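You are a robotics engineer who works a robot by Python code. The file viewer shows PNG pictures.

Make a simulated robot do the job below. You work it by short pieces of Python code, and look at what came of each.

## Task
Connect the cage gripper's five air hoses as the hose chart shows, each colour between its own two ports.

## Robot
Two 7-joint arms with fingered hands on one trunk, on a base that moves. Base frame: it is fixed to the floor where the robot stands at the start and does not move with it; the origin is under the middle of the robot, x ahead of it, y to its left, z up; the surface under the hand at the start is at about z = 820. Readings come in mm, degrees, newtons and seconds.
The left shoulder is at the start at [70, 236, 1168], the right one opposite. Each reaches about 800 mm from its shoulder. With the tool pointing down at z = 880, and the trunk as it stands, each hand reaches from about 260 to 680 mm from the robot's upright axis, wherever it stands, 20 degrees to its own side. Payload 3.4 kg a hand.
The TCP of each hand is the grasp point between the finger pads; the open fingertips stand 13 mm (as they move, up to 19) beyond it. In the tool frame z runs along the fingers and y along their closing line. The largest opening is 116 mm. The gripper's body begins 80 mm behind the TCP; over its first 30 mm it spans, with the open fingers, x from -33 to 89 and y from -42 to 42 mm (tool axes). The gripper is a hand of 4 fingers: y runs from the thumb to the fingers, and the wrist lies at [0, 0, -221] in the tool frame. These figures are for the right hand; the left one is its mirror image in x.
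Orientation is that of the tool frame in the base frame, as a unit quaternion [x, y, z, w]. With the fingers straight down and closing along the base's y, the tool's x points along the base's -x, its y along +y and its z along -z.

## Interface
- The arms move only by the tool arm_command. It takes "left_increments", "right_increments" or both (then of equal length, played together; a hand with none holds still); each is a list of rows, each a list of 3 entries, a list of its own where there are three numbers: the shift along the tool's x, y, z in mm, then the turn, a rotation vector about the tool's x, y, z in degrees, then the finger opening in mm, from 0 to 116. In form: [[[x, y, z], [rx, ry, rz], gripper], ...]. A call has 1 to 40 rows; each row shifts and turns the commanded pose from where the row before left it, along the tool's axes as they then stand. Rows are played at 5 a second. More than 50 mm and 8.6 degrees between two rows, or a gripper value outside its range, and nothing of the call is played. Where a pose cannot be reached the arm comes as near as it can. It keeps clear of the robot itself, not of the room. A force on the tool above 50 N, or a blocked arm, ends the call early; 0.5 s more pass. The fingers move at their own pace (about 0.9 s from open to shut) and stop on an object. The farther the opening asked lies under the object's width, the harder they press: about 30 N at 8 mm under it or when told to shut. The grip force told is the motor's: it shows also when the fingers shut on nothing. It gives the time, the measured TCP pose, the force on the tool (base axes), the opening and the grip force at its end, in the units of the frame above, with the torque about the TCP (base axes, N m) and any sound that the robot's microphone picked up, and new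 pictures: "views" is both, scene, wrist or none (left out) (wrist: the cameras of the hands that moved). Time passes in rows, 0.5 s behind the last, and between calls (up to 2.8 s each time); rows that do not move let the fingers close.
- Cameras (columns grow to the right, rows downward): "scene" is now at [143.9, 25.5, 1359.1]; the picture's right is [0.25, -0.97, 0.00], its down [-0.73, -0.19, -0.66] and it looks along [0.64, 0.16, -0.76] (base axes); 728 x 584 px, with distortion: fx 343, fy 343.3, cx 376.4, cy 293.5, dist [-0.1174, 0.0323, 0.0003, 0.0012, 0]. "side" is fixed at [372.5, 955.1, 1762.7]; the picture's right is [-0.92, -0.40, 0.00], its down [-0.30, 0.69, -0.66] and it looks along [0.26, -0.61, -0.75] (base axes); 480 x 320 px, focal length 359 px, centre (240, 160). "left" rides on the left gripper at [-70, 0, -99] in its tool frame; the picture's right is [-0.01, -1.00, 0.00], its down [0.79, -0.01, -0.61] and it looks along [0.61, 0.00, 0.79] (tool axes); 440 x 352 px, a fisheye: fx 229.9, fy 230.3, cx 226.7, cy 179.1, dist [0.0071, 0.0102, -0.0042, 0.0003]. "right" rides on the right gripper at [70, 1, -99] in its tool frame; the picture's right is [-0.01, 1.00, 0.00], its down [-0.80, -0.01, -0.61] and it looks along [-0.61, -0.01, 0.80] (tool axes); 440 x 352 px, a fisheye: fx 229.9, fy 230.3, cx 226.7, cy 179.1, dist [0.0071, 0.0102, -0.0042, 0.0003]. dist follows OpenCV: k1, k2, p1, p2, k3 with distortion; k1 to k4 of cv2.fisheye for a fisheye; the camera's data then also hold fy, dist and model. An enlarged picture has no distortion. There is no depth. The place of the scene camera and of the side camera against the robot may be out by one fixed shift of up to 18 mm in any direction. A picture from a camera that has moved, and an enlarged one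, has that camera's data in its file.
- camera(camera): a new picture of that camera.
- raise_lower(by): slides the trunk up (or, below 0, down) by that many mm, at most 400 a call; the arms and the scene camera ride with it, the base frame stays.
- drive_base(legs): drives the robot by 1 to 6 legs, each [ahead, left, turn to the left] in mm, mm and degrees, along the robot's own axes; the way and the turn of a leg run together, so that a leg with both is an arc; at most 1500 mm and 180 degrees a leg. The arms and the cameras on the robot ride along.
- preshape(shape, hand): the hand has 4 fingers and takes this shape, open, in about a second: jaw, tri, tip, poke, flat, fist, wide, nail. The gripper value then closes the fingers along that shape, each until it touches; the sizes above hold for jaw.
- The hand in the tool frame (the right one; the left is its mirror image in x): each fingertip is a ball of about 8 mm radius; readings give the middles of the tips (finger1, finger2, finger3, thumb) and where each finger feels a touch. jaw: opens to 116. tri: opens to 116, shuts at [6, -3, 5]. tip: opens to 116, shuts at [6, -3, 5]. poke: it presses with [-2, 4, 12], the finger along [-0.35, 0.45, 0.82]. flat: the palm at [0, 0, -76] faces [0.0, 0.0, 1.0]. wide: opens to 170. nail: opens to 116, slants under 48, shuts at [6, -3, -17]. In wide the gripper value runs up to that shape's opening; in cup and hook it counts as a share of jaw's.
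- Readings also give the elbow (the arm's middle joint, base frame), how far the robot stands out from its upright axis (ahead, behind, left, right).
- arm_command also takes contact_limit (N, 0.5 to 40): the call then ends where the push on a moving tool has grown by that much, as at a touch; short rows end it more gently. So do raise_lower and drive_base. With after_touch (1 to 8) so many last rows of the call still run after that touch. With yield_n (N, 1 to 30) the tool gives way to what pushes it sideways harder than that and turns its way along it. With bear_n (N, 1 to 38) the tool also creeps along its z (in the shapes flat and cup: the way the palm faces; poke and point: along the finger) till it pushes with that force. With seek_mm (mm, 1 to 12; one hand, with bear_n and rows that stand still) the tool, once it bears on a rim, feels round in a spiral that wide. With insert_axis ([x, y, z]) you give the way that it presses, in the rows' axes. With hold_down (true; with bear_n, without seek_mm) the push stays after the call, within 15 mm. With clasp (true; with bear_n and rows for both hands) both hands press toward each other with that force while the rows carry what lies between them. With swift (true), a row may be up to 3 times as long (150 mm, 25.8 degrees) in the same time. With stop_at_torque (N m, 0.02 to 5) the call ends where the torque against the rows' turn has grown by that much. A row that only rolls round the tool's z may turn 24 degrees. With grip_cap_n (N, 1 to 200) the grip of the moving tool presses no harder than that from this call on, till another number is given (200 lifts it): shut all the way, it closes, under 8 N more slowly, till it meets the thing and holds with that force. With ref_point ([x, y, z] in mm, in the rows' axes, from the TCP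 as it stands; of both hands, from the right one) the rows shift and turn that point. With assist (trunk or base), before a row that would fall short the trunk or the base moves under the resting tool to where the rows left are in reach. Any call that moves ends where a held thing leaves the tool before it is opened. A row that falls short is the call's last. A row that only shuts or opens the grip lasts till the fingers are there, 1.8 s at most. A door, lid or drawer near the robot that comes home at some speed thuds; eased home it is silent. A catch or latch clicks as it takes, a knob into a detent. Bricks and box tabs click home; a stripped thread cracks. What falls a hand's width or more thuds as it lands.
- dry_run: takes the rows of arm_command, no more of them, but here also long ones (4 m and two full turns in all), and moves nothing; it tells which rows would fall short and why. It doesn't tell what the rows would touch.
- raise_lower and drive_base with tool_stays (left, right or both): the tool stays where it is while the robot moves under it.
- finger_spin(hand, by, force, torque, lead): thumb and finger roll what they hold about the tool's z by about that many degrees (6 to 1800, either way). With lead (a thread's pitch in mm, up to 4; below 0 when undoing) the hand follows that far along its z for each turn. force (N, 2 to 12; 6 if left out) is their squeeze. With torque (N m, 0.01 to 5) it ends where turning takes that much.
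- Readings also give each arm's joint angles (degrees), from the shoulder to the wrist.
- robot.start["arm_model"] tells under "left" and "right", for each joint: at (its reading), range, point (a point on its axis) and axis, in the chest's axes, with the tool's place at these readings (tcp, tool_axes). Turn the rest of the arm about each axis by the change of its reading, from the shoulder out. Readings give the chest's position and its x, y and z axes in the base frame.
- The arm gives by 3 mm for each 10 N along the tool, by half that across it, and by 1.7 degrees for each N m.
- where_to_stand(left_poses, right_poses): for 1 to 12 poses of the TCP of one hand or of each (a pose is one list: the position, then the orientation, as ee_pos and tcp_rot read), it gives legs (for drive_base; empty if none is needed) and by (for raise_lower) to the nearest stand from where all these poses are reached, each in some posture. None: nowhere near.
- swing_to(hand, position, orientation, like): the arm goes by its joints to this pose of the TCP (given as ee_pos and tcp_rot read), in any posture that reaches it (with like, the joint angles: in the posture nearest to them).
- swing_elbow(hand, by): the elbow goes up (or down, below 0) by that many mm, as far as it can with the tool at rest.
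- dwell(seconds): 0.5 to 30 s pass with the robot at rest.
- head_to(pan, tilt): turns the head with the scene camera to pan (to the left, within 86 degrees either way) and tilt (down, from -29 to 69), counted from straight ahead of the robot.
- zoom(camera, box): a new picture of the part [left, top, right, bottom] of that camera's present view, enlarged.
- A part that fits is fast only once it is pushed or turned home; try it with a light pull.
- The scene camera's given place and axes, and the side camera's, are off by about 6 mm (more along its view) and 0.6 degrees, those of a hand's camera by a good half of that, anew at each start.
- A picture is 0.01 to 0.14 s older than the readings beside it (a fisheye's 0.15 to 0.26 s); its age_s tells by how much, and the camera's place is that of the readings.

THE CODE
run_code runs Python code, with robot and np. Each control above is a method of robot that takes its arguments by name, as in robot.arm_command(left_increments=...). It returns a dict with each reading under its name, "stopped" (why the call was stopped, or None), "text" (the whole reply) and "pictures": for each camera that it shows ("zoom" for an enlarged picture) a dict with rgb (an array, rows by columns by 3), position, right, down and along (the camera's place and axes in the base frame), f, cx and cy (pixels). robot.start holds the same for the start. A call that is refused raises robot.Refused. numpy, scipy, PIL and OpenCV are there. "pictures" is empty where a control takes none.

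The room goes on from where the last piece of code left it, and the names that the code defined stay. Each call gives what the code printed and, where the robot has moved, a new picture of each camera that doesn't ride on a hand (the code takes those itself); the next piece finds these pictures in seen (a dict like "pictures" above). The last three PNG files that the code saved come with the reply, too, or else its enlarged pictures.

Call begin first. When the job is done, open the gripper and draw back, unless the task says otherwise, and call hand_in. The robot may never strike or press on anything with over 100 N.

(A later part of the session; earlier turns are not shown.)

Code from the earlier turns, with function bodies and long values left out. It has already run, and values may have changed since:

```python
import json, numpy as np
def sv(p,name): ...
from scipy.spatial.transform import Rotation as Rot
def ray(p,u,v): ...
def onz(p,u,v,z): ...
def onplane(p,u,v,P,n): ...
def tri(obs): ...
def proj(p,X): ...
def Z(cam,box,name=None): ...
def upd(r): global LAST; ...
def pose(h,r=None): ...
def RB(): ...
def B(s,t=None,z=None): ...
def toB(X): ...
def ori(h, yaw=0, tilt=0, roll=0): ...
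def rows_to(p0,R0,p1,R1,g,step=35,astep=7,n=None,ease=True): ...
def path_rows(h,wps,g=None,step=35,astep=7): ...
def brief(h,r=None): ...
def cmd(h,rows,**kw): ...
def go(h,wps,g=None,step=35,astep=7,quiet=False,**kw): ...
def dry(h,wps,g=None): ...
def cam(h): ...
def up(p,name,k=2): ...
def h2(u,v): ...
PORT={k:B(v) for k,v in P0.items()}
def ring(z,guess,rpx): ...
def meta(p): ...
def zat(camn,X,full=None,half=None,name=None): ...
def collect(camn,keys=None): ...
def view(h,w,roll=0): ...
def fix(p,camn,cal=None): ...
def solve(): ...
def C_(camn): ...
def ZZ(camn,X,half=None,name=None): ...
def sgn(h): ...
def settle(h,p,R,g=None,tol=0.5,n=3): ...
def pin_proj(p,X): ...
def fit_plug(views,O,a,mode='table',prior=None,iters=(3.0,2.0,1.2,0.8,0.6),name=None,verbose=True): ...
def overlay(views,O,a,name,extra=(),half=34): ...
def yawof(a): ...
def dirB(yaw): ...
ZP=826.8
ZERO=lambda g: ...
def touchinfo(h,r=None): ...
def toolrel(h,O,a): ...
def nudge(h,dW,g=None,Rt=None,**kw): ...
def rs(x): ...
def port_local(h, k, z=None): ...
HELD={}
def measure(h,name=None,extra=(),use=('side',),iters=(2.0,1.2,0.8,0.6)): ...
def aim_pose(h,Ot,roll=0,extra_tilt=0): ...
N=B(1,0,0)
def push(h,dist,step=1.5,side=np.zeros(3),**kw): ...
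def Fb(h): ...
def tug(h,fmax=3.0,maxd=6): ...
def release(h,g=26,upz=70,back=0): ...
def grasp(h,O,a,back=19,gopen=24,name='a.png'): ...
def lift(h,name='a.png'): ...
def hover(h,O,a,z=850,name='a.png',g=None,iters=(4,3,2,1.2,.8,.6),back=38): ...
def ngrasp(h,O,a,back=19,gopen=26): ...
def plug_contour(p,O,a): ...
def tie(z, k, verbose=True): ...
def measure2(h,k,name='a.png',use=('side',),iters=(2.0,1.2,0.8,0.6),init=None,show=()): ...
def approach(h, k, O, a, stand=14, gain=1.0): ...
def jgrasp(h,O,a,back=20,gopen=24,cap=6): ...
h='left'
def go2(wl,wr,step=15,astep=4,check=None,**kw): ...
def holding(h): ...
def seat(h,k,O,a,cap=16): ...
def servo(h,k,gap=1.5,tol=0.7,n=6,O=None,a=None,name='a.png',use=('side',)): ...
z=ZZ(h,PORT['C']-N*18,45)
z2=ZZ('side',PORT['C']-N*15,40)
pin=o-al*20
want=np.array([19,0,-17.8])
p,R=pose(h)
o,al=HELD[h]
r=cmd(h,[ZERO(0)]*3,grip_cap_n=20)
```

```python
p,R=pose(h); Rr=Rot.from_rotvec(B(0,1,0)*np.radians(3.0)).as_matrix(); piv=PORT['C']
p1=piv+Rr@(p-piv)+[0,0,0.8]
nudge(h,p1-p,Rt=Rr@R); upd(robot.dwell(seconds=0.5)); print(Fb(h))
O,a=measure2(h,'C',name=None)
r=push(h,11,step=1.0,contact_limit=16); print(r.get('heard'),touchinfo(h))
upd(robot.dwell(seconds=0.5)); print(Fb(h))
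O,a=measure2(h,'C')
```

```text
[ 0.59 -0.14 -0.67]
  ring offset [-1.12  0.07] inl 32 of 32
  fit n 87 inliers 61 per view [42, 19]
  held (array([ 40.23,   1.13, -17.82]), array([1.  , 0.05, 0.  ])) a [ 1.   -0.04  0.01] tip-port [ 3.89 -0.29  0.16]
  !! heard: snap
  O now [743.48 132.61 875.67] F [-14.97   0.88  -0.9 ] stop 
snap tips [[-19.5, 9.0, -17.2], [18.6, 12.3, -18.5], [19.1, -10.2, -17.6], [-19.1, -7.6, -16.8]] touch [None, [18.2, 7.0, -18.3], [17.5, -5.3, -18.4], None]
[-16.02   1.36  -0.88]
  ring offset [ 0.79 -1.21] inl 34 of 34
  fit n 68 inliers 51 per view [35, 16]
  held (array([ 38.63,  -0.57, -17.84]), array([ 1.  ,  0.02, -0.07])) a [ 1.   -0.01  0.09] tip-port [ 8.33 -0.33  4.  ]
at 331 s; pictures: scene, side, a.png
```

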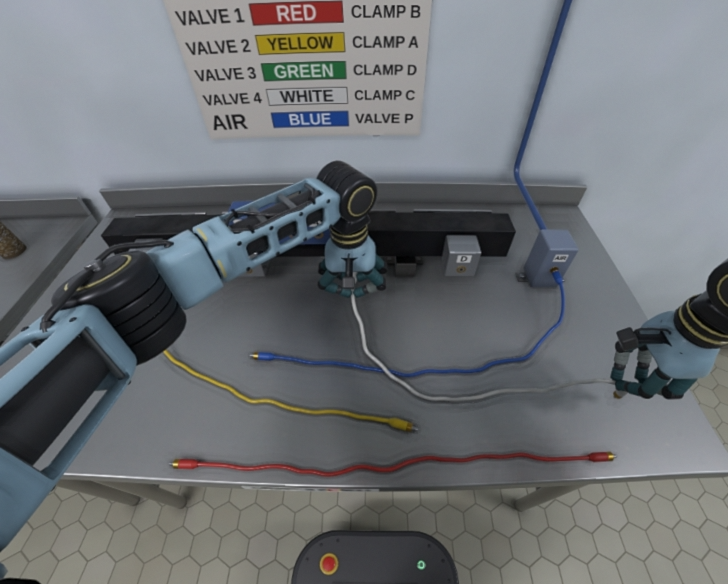

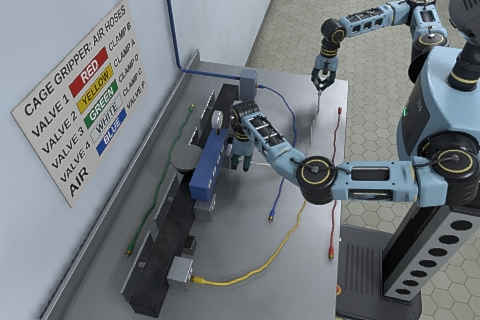

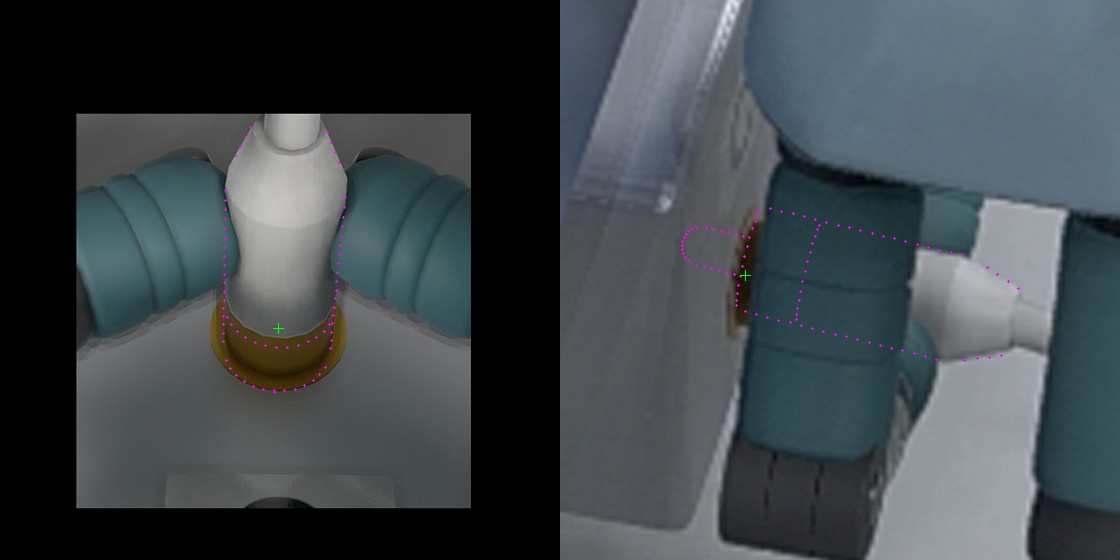

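```python
print(tug(h,fmax=2.0,maxd=9))
release(h,upz=70,back=25)
go(h,[(B(600,300,960),ori(h,50))])
sv(Z('side',[200,130,280,185]),'c.png')
h='right'
go(h,[(B(500,-325,890),ori(h,-90))],step=10)
up(C_(h),'a.png'); sv(Z('scene',[560,330,700,440]),'b.png')
```

```text
tug [(1.0, -16.0, 703.6), (2.0, -14.8, 703.5), (3.0, -12.2, 703.3), (4.0, -8.7, 703.1), (5.0, -5.7, 701.9), (6.0, -2.7, 701.7), (6.5, -2.0, 701.7), (7.0, 0.6, 703.0), (7.5, 2.8, 702.9)]
True
left t=342.5 B=[664.47 133.86 928.  ] yaw,pitch,roll=[ 0.78 -0.93  0.14] F=[-0.3  -0.56 -0.1 ] gap=26.5 gf=0.1 stop=None j=[75.9, 16.0, -73.5, 77.4, 72.9, -98.5, -30.6] el=[ 478.95  380.39 1113.1 ]
left t=344.7 B=[598.78 300.32 959.8 ] yaw,pitch,roll=[50.11  0.31 -0.08] F=[ 0.37 -0.78 -0.8 ] gap=26.5 gf=0.1 stop=None j=[68.8, 50.4, -62.6, 108.5, 80.7, -104.0, 14.4] el=[ 401.22  523.16 1113.4 ]
right t=346.4 B=[ 498.45 -326.36  888.7 ] yaw,pitch,roll=[-90.07  -0.09   0.07] F=[ 0.43  0.13 -0.2 ] gap=0.0 gf=14.0 stop=None j=[72.7, 95.3, -84.4, 118.2, 85.7, -78.9, 22.9] el=[ 210.74 -415.06 1173.2 ]
at 347 s; pictures: scene, side, c.png, a.png, b.png
```

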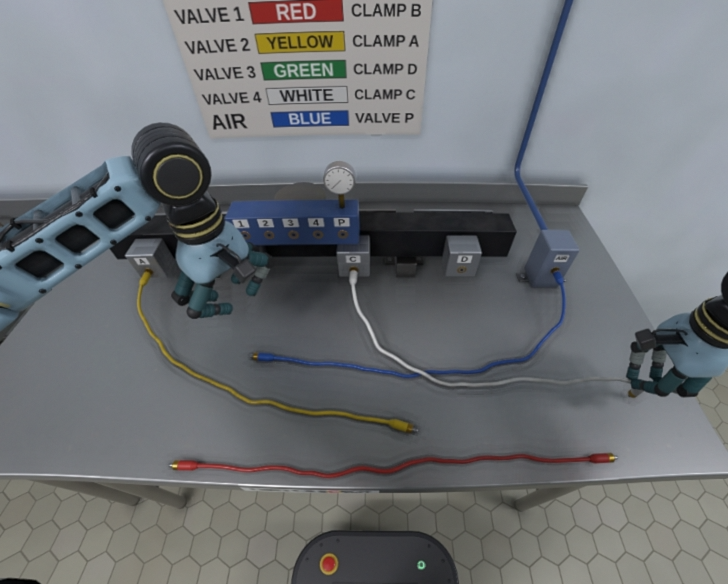

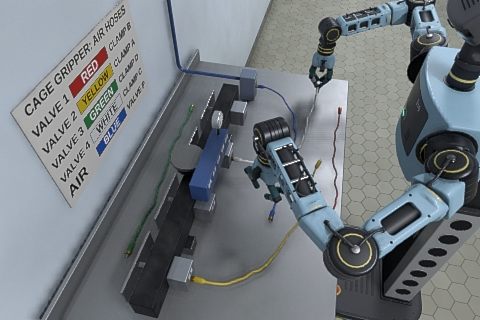

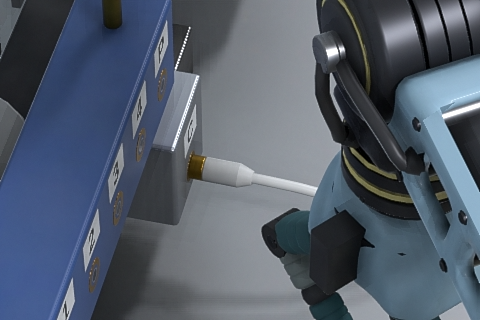

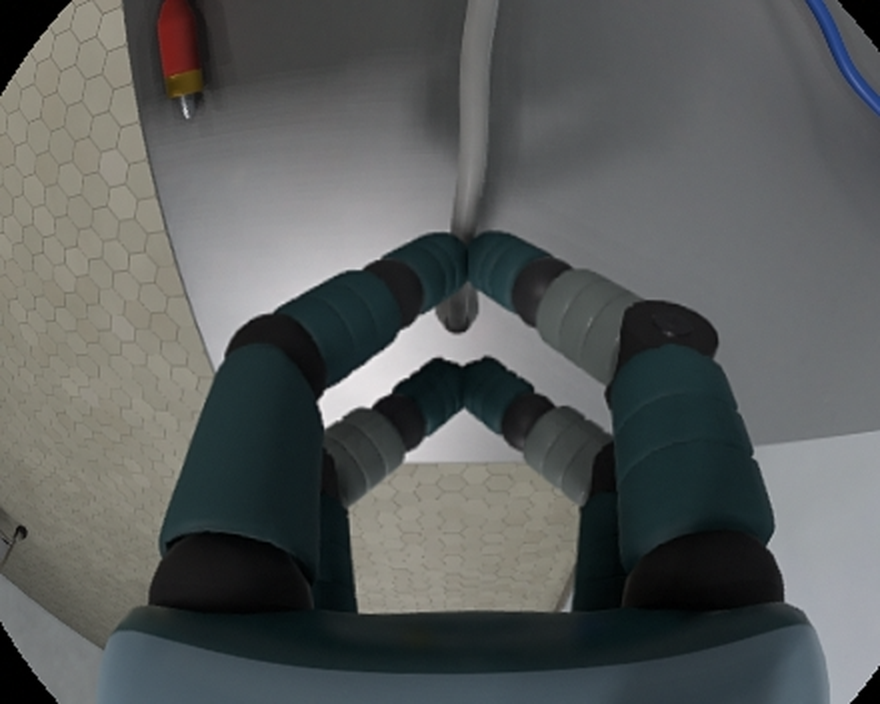

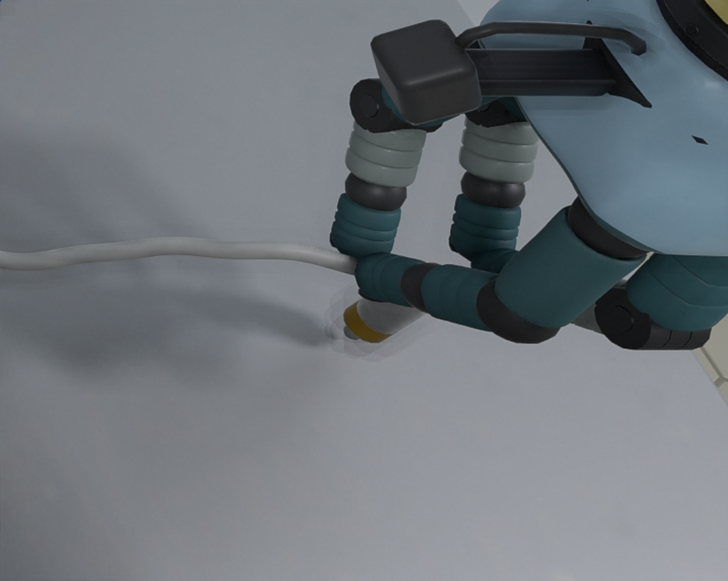

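```python
rows=[[[b,0,d],[0,0,0],0] for b,d in [(2,3),(3,3),(6,1),(6,1.5),(6,2),(6,3),(6,4),(5,4),(5,5),(4,5),(4,5),(4,4)]]
r=cmd(h,rows,contact_limit=3); print(brief(h)[:150]); up(C_(h),'a.png'); sv(Z('scene',[540,330,680,440]),'b.png')
```

```text
right t=350.7 B=[ 498.87 -268.68  849.3 ] yaw,pitch,roll=[-90.07  -0.16  -0.01] F=[ 0.29 -0.66 -0.8 ] gap=0.0 gf=14.2 stop=None j=[68.1, 88.5, -86.8,
at 351 s; pictures: scene, side, a.png, b.png
```

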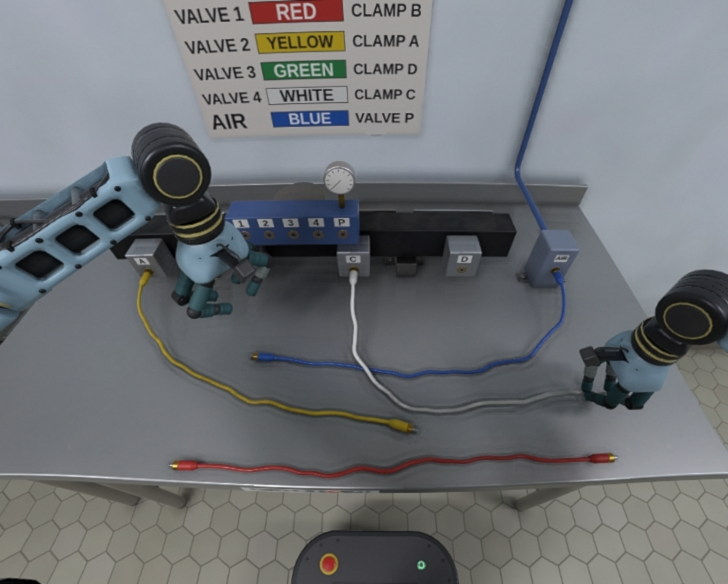

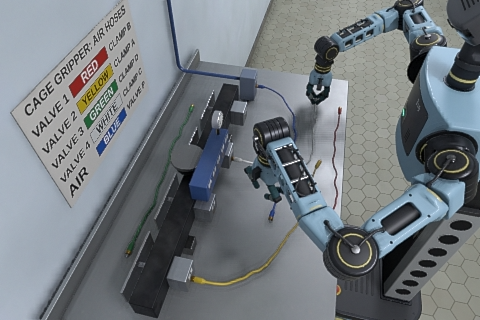

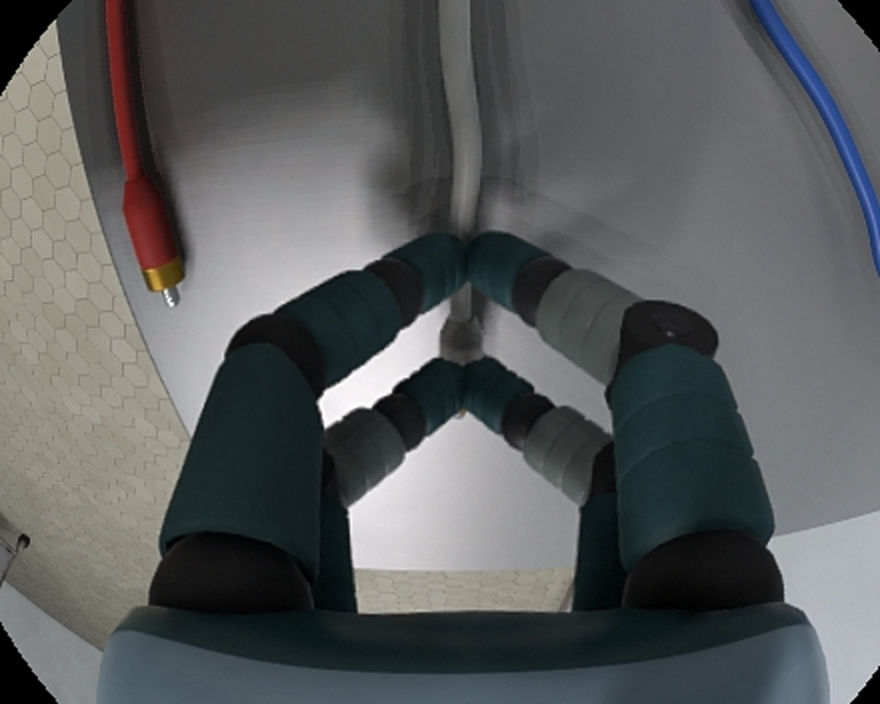

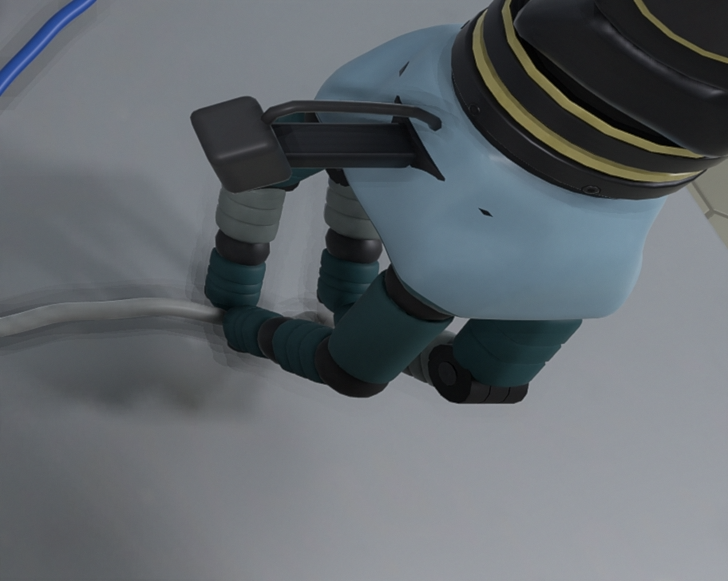

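```python
cmd(h,[[[0,0,2],[0,0,0],0]],contact_limit=2); cmd(h,[ZERO(26)]*3)
p,R=pose(h); go(h,[(p+[0,0,60],R)],step=15)
r=upd(robot.preshape(shape='nail',hand=h)); cmd(h,[ZERO(26)]*2,grip_cap_n=200)
h='left'; cmd(h,[ZERO(26)],grip_cap_n=200)
S=C_('scene'); rear=onz(S,274,358,ZP); tip=onz(S,250,356,ZP); a=(tip-rear)/np.linalg.norm(tip-rear); O=tip-9*a; print(toB(O),yawof(a))
O,a=hover(h,O,a,z=860,iters=(6,5,4,3,2,1.2,.8,.6)); up(C_(h),'b.png')
```

```text
right t=354.6 B=[ 498.16 -268.65  908.  ] yaw,pitch,roll=[-90.07   0.     0.  ] F=[-0.59  0.71  0.8 ] gap=27.0 gf=0.1 stop=None j=[72.5, 90.9, -80.4, 125.4, 85.5, -83.3, 34.3] el=[ 233.38 -415.66 1165.7 ]
[579.88 304.05 826.8 ] 85.49239785513785
left t=359.9 B=[577.99 266.08 858.8 ] yaw,pitch,roll=[85.54 -0.08 -0.08] F=[-0.25 -0.26 -0.9 ] gap=26.5 gf=0.2 stop=None j=[58.1, 47.2, -69.0, 110.3, 68.9, -93.9, 54.4] el=[ 395.82  511.41 1065.6 ]
  fit n 72 inliers 68 per view [68]
  plug [580.44 304.85 826.8 ] 86.38083754430512
at 360 s; pictures: scene, side, a.png, b.png
```

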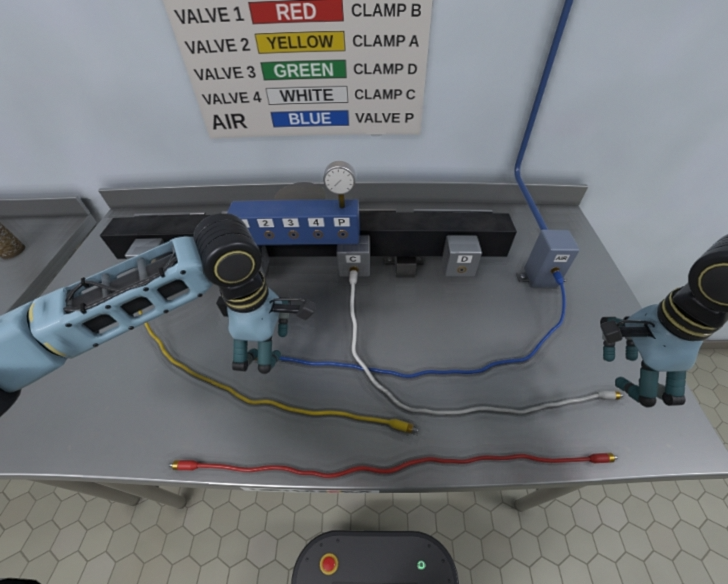

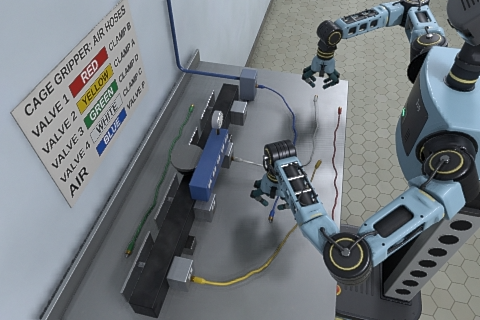

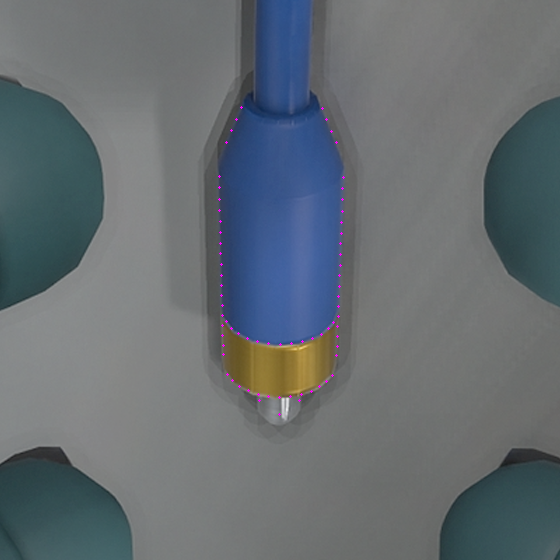

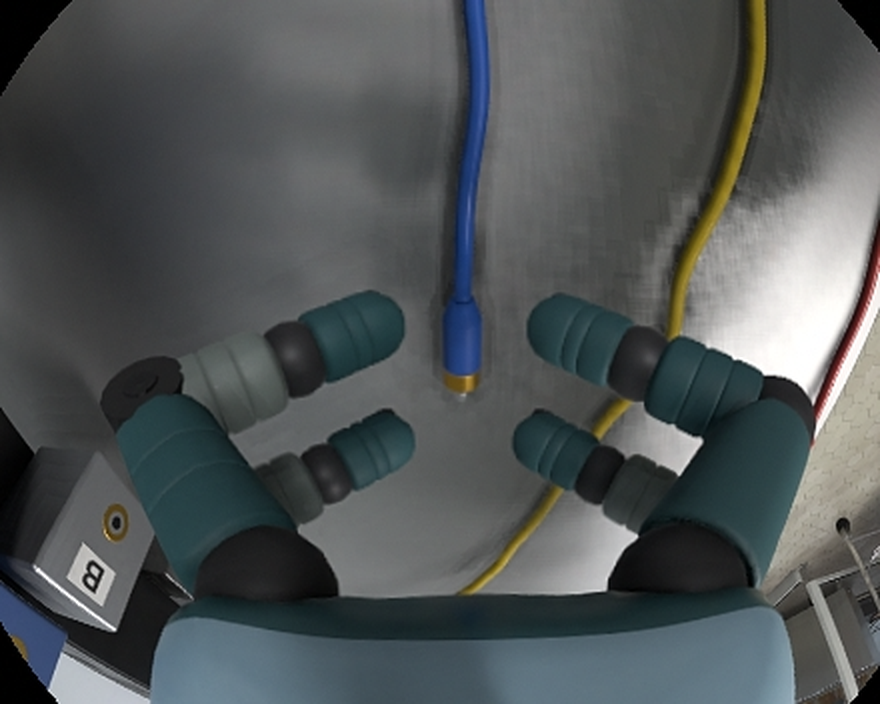

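```python
O,a=ngrasp(h,O,a,back=20); print(HELD[h]); lift(h,'b.png'); assert holding(h)
p1,R1=aim_pose(h,PORT['P']-N*40)
wps=[(B(600,250,880),ori(h,70)),(B(640,200,920),ori(h,35)),(p1,R1)]
t=dry(h,wps); assert 'every row' in t,t
go(h,wps,step=15,astep=4); upd(robot.dwell(seconds=0.6)); print(touchinfo(h))
O,a=measure2(h,'P',iters=(3,2,1.2,.8,.6),show=('scene',)); up(C_(h),'b.png')
```

```text
fit n 70 inliers 60 per view [60]
  rel [37.54  0.13 -7.94] [1.   0.01 0.  ]
  left t=364.3 B=[577.46 267.09 812.5 ] yaw,pitch,roll=[86.43  0.09 -0.08] F=[ 0.07 -0.09  0.72] gap=26.5 gf=0.1 stop=None j=[5
   tips [[-18.8, 20.8, -17.3], [18.6, 20.9, -16.5], [18.9, -21.2, -17.6], [-18.3, -20.6, -17.9]] touch [[-19.0, 20.0, -8.0], None, [18.1, -20.4, -7.8], [-19.2, -19.8, -8.2]]
   6.0 tips [[-18.4, 9.1, -16.4], [19.2, 13.1, -18.1], [19.2, -13.3, -17.9], [-18.7, -8.5, -16.8]] touch [[-18.5, 6.0, -9.0], [18.3, 7.2, -16.8], [18.2, -7.1, -16.8], [-18.5, -4.8, -8.8]]
  left t=367.0 B=[577.1  267.35 812.2 ] yaw,pitch,roll=[86.43  0.09 -0.08] F=[-0.2  -0.22  3.04] gap=4.1 gf=5.7 stop=None j=[53
   tips [[-18.4, 9.1, -16.4], [19.2, 13.1, -18.1], [19.2, -13.3, -17.9], [-18.7, -8.5, -16.8]] touch [[-17.7, 6.2, -8.7], [18.2, 6.6, -16.4], [19.5, -7.0, -16.9], [-18.2, -4.8, -9.4]]
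(array([ 36.24,   0.  , -14.64]), array([1., 0., 0.]))
  lifted 6.0 tips [[-18.4, 9.1, -16.4], [19.2, 13.1, -18.1], [19.2, -13.3, -17.9], [-18.7, -8.5, -16.8]] touch [None, [18.8, 6.7, -16.9], [18.2, -6.7, -16.9], None]
  fit n 49 inliers 47 per view [47]
  held (array([ 37.68,   1.  , -14.4 ]), array([ 1.  , -0.01,  0.04])) O [581.07 304.56 850.75] a [ 0.05  1.   -0.04]
left t=373.7 B=[676.3  150.48 939.1 ] yaw,pitch,roll=[-0.48 -1.92 -0.39] F=[ 0.15 -0.33 -0.4 ] gap=3.7 gf=6.1 stop=None j=[77.6, 18.7, -73.7, 78.2, 74.2, -97.8, -33.6] el=[ 474.62  392.82 1119.5 ]
tips [[-18.4, 9.1, -16.4], [19.2, 13.1, -18.1], [19.2, -13.3, -17.9], [-18.7, -8.5, -16.8]] touch [None, [19.4, 6.8, -17.0], [18.7, -7.5, -16.4], None]
  ring offset [-1.4  -0.78] inl 60 of 60
  fit n 88 inliers 64 per view [38, 26]
  held (array([ 36.59,  -0.04, -12.71]), array([ 1.  , -0.01,  0.02])) a [ 1.   -0.    0.01] tip-port [-30.9    1.75   0.05]
at 374 s; pictures: scene, side, a.png, b.png
```

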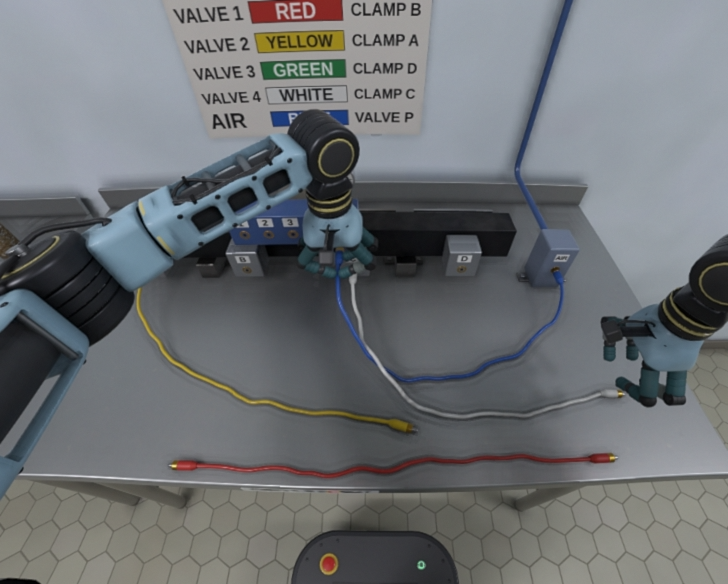

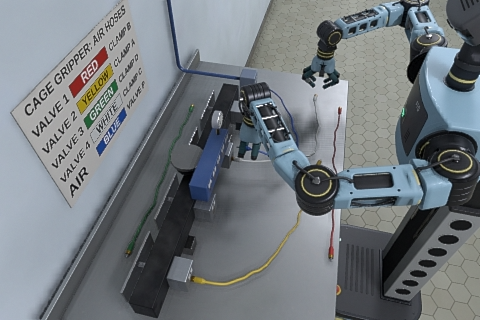

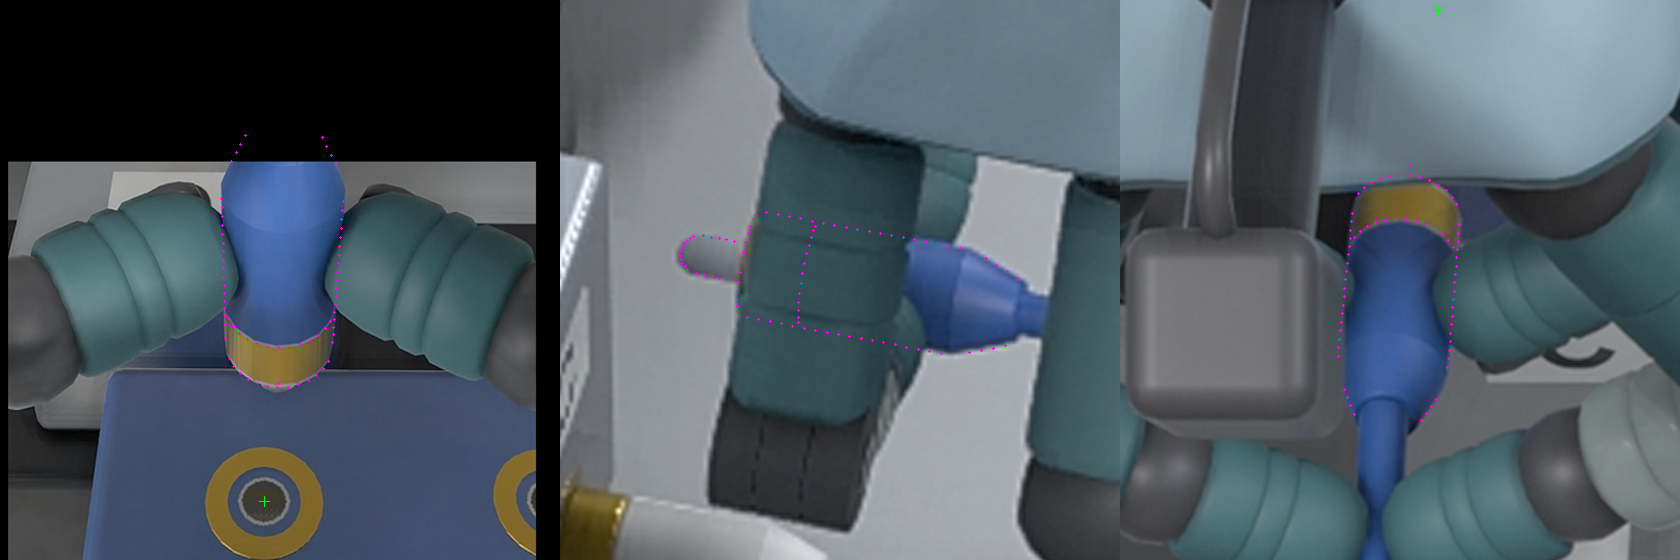

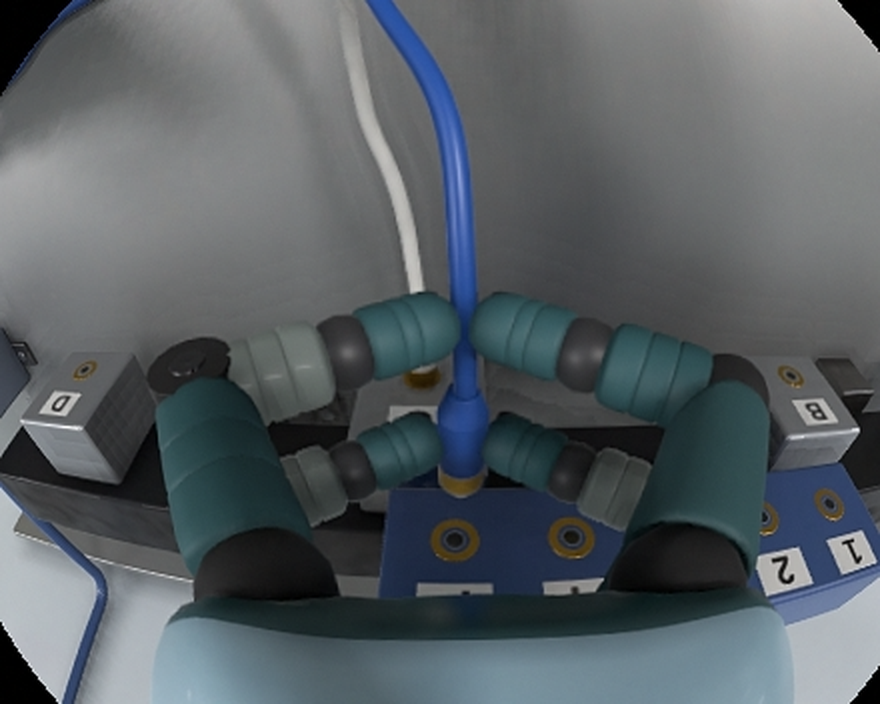

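```python
approach(h,'P',O,a,gain=0,stand=14)
O,a,ok=servo(h,'P'); print(ok,touchinfo(h))
```

```text
left t=376.1 B=[700.29 149.54 936.9 ] yaw,pitch,roll=[-0.47 -2.05 -0.28] F=[-0.34 -0.25 -0.34] gap=3.7 gf=6.5 stop=None j=[78.8, 1
  ring offset [-0.24 -0.29] inl 48 of 54
  fit n 86 inliers 64 per view [42, 22]
  held (array([ 37.5 ,  -0.35, -14.01]), array([1.  , 0.  , 0.04])) a [ 1.   -0.01 -0.  ] tip-port [-6.31  0.11 -1.48]
  ring offset [-0.3  -1.11] inl 43 of 54
  fit n 85 inliers 64 per view [39, 25]
  held (array([ 37.23,  -1.02, -13.54]), array([1.  , 0.01, 0.03])) a [ 1.   -0.01  0.  ] tip-port [-2.12  0.76 -0.7 ]
  ring offset [-0.86 -0.69] inl 43 of 53
  fit n 87 inliers 73 per view [46, 27]
  held (array([ 38.78,  -0.21, -14.01]), array([ 1.  , -0.  ,  0.05])) a [ 1.   -0.   -0.01] tip-port [-1.93 -0.08 -0.56]
True tips [[-18.4, 9.1, -16.4], [19.2, 13.1, -18.1], [19.2, -13.3, -17.9], [-18.7, -8.5, -16.8]] touch [None, [19.2, 6.6, -17.2], [18.4, -7.7, -16.7], None]
at 378 s; pictures: scene, side, a.png
```

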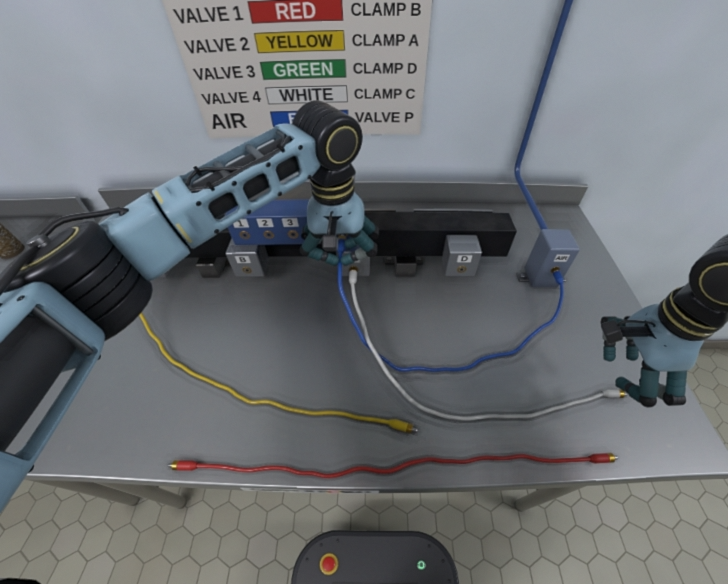

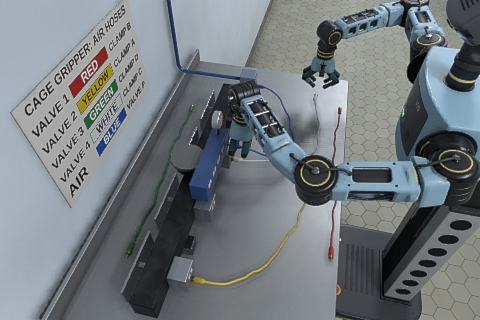

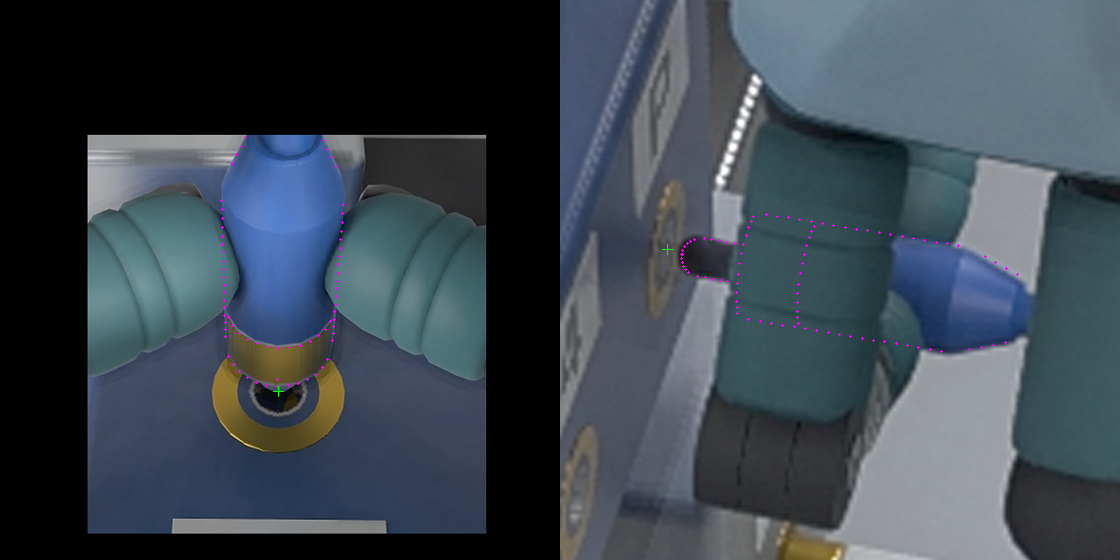

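```python
def seat(h,k,O,a,cap=16,use=('side',)):
    e=toB(PORT[k]-(O+9.3*a))
    r=cmd(h,[ZERO(0)]*3,grip_cap_n=cap); p0,_=pose(h)
    r=push(h,e[0]+5,step=1.2,side=B(0,e[1]*.6,e[2]*.6),contact_limit=4)
    depth=toB(pose(h)[0]-p0)[0]-e[0]; print('  depth',depth,r[h+'_grasp_force'],touchinfo(h))
    if not holding(h): print('  LOST'); return False
    if depth<1.5: print('  not in'); cmd(h,[ZERO(0)],grip_cap_n=7); return False
    r=push(h,9-depth+5,step=1.0,contact_limit=13)
    print('  ',r.get('heard'),brief(h)[:130],touchinfo(h))
    return r.get('heard')
res=seat(h,'P',O,a); print(res)
upd(robot.dwell(seconds=0.5)); print(Fb(h))
O,a=measure2(h,'P',show=('scene',))
```

```text
O now [747.46 149.17 954.74] F [-1.72 -1.12 -0.6 ] stop stopped in row 6 (left hand): the force on the tool changed by as much
  depth 4.220754453181065 15.8 tips [[-18.7, 9.2, -18.0], [19.5, 11.8, -17.7], [19.0, -12.0, -19.1], [-18.7, -8.5, -16.8]] touch [None, [18.9, 6.6, -16.9], [19.5, -6.6, -17.4], None]
  !! heard: snap
  O now [755.46 147.95 955.64] F [-10.88   1.08   0.6 ] stop 
   snap left t=383.7 B=[717.26 147.9  940.1 ] yaw,pitch,roll=[-0.36 -2.28 -0.3 ] F=[-10.88   1.08   0.6 ] gap=3.4 gf=15.7 stop=None j=[80. tips [[-18.7, 9.2, -18.0], [19.0, 10.8, -18.0], [19.0, -12.0, -19.1], [-18.7, -8.5, -16.8]] touch [None, [19.1, 5.5, -16.5], [19.2, -7.4, -17.1], None]
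snap
[-12.42   1.66  -0.51]
  ring offset [-1.57 -0.12] inl 31 of 33
  fit n 71 inliers 43 per view [27, 16]
  held (array([ 37.23,  -0.32, -14.04]), array([ 1.  , -0.02,  0.02])) a [1.   0.02 0.03] tip-port [10.41  0.16  1.96]
at 384 s; pictures: scene, side, a.png
```

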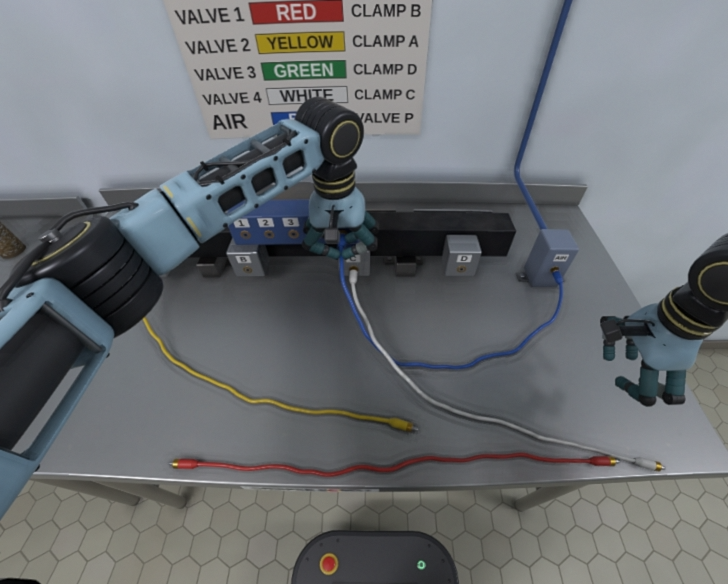

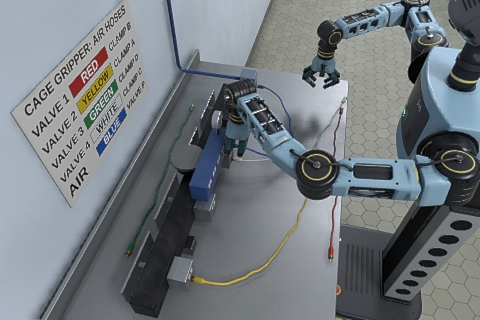

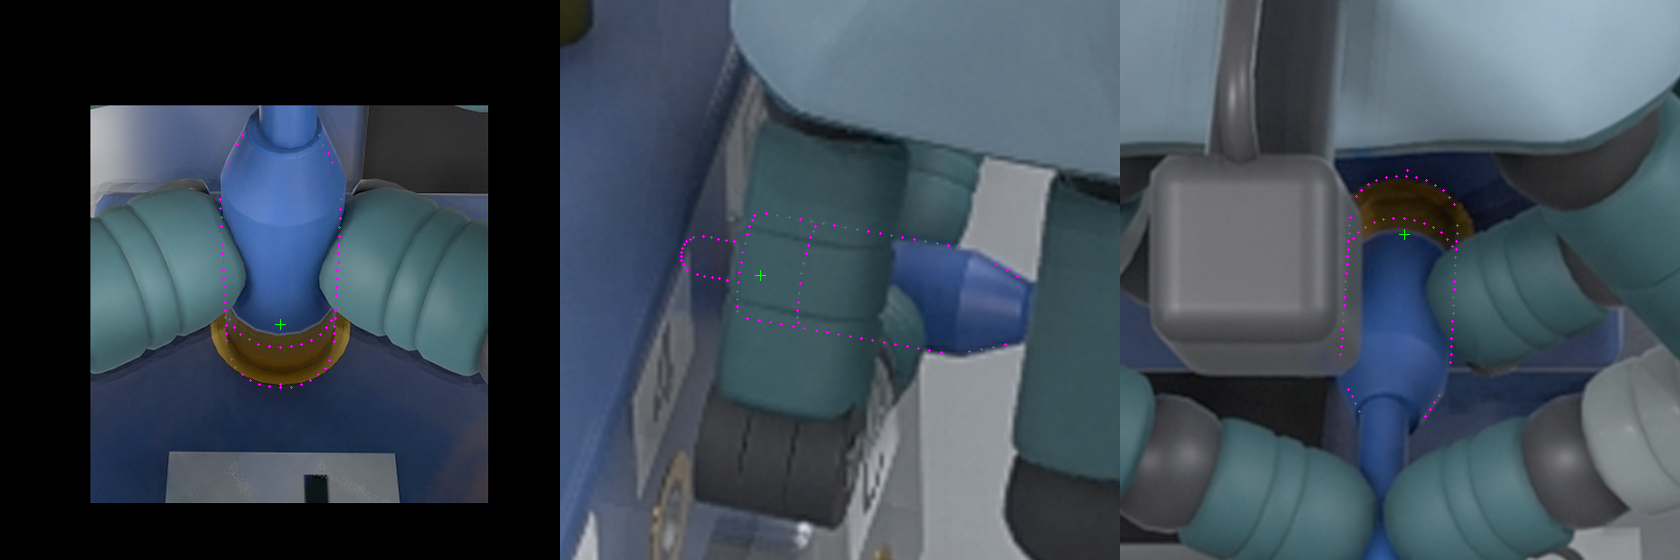

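```python
zz=fix(Z('scene',[560,410,700,520],'a.png'),'scene')
S=C_('scene'); rear=onz(S,636,461,ZP); tip=onz(S,665,467,ZP); a=(tip-rear)/np.linalg.norm(tip-rear); O=tip-9*a; print(toB(O),yawof(a))
Ow,aw=fit_plug([zz],O,a,name='b.png',iters=(5,4,3,2,1.2,.8,.6)); print(toB(Ow),yawof(aw))
print('edge',toB(onz(S,660,480,820)),toB(onz(S,560,484,820)))
tcp=Ow-39*aw; tcp[2]=810
print(dry('right',[(tcp+[0,0,60],ori('right',yawof(aw))),(tcp,ori('right',yawof(aw)))]))
```

```text
[ 384.23 -329.36  826.8 ] -104.30217355299858
  fit n 61 inliers 49 per view [49]
[ 382.86 -328.25  826.8 ] -107.64109740046455
edge [ 366.07 -326.35  820.  ] [ 368.98 -171.51  820.  ]
every row is in reach
right fingertips at the last pose, as now bent (base frame): [[464.0, -203.0, 829.0], [459.0, -240.0, 829.0], [417.0, -235.0, 828.0], [422.0, -198.0, 829.0]]
at 384 s; pictures: scene, side, a.png, b.png
```

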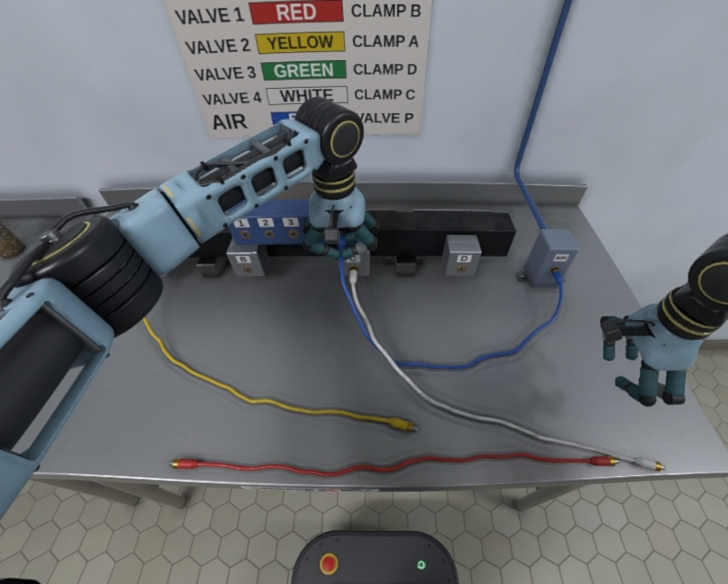

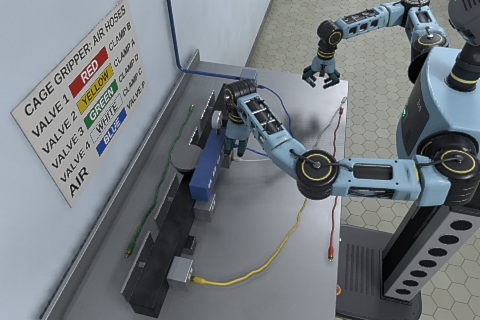

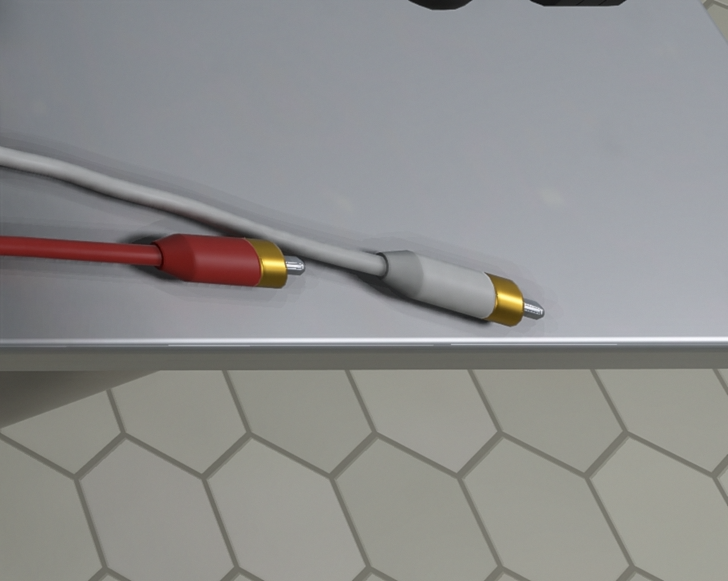

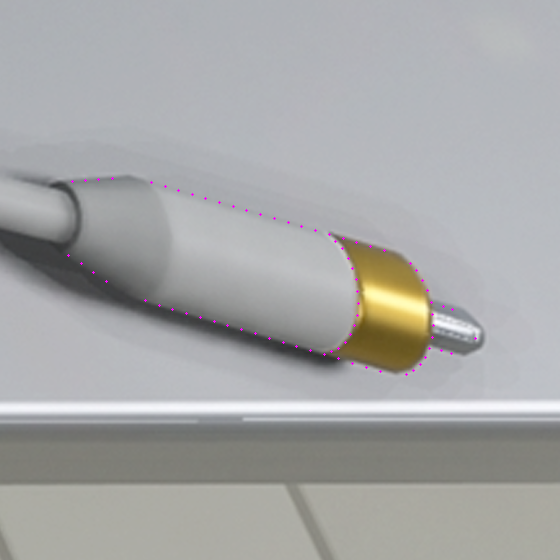

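```python
h='right'
O,a=hover(h,Ow,aw,z=860,back=32,iters=(4,3,2,1.2,.8,.6)); up(C_(h),'b.png')
pr=C_(h)
```

```text
right t=386.5 B=[ 394.67 -296.9   862.8 ] yaw,pitch,roll=[-107.43    0.01    0.16] F=[-0.42 -0.64  0.2 ] gap=26.5 gf=0.0 stop=None j=[64.1, 113.1, -88.8, 139.5, 78.6, -67.7, 45.8] el=[ 134.91 -402.86 1203.7 ]
  fit n 72 inliers 70 per view [70]
  plug [ 383.85 -327.78  826.8 ] -107.14494408914261
at 387 s; pictures: scene, side, a.png, b.png
```

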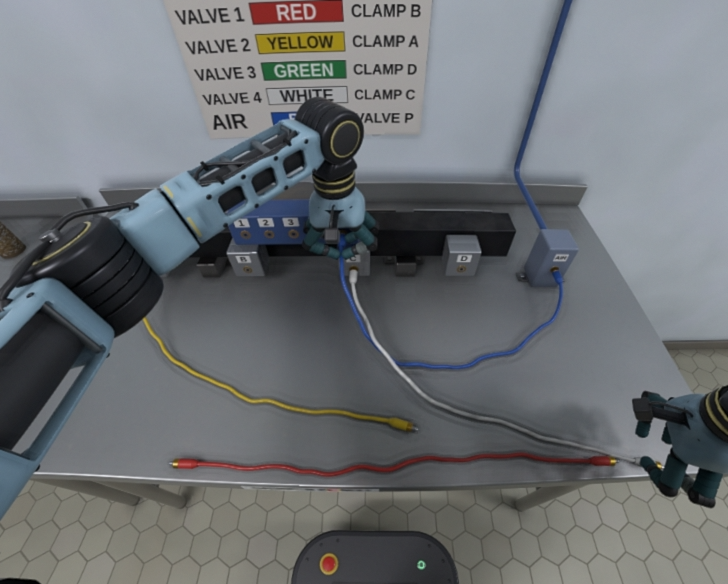

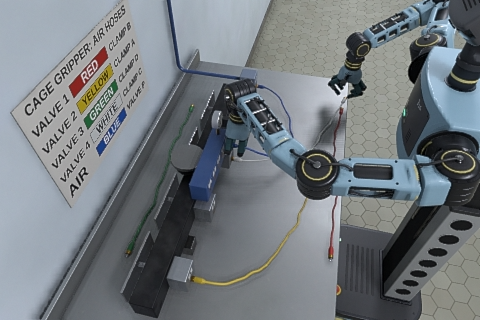

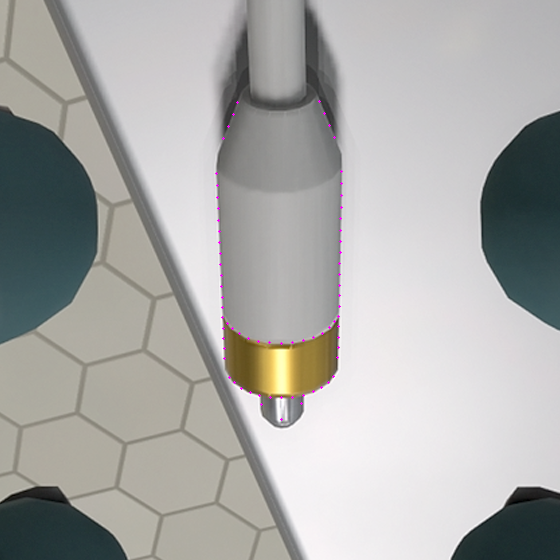

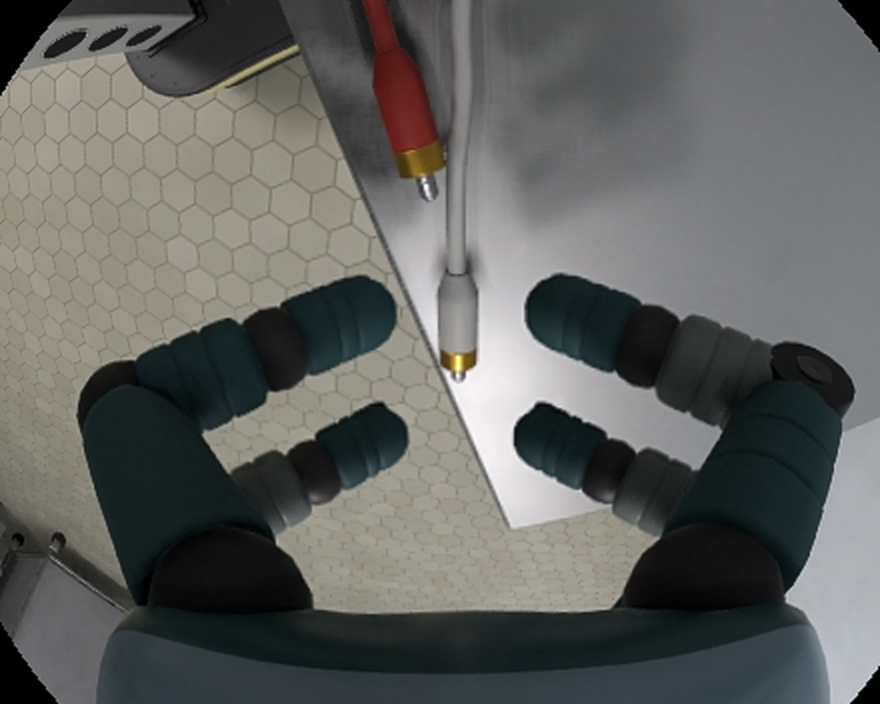

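```python
rt=onz(pr,*h2(430,199),ZP); print('red tip',toB(rt),'behind O by',(O-rt)@a)
Rg=ori(h,yawof(a)); tcp=O-a*(9+19); tcp[2]=830
go(h,[(tcp,Rg)],step=12,quiet=True); tcp[2]=815.5
go(h,[(tcp,Rg)],step=4,contact_limit=2.5)
print(toolrel(h,O,a))
cmd(h,[ZERO(16)]*2)
p,R=pose(h)
go(h,[(B(toB(p)+[45,-8,0]),ori(h,-100))],step=5,contact_limit=4); upd(robot.dwell(seconds=0.5))
up(C_(h),'b.png')
p,R=pose(h); O,a=fit_plug([ZZ(h,p+R@[-20,0,-11],48)],np.r_[(p+R@[-28,0,0])[:2],ZP],R@[-1,0,0.]*[1,1,0],name='a.png',iters=(5,4,3,2,1.2,.8,.6)); print(toB(O),yawof(a),toolrel(h,O,a))
```

```text
red tip [ 393.91 -268.21  826.8 ] behind O by 59.88922665196708
right t=389.4 B=[ 391.69 -302.37  814.  ] yaw,pitch,roll=[-106.95    0.16   -0.01] F=[0.41 0.03 0.3 ] gap=26.5 gf=0.0 stop=None j=[65.1, 107.8, -100.5, 134.0, 70.2, -60.5, 47.1] el=[ 155.41 -407.55 1194.6 ]
(array([-26.56,  -0.09, -12.87]), array([-1., -0., -0.]))
right t=393.1 B=[ 437.37 -309.32  813.5 ] yaw,pitch,roll=[-100.3     0.08   -0.24] F=[-0.31  0.56 -0.3 ] gap=16.0 gf=0.1 stop=None j=[66.2, 99.6, -96.7, 125.5, 74.9, -63.7, 39.0] el=[ 191.42 -413.52 1176.8 ]
  fit n 70 inliers 69 per view [69]
[ 435.67 -339.26  826.8 ] -90.96713142397323 (array([-29.52,   3.44, -13.29]), array([-0.99,  0.16, -0.  ]))
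at 394 s; pictures: scene, side, b.png, a.png
```

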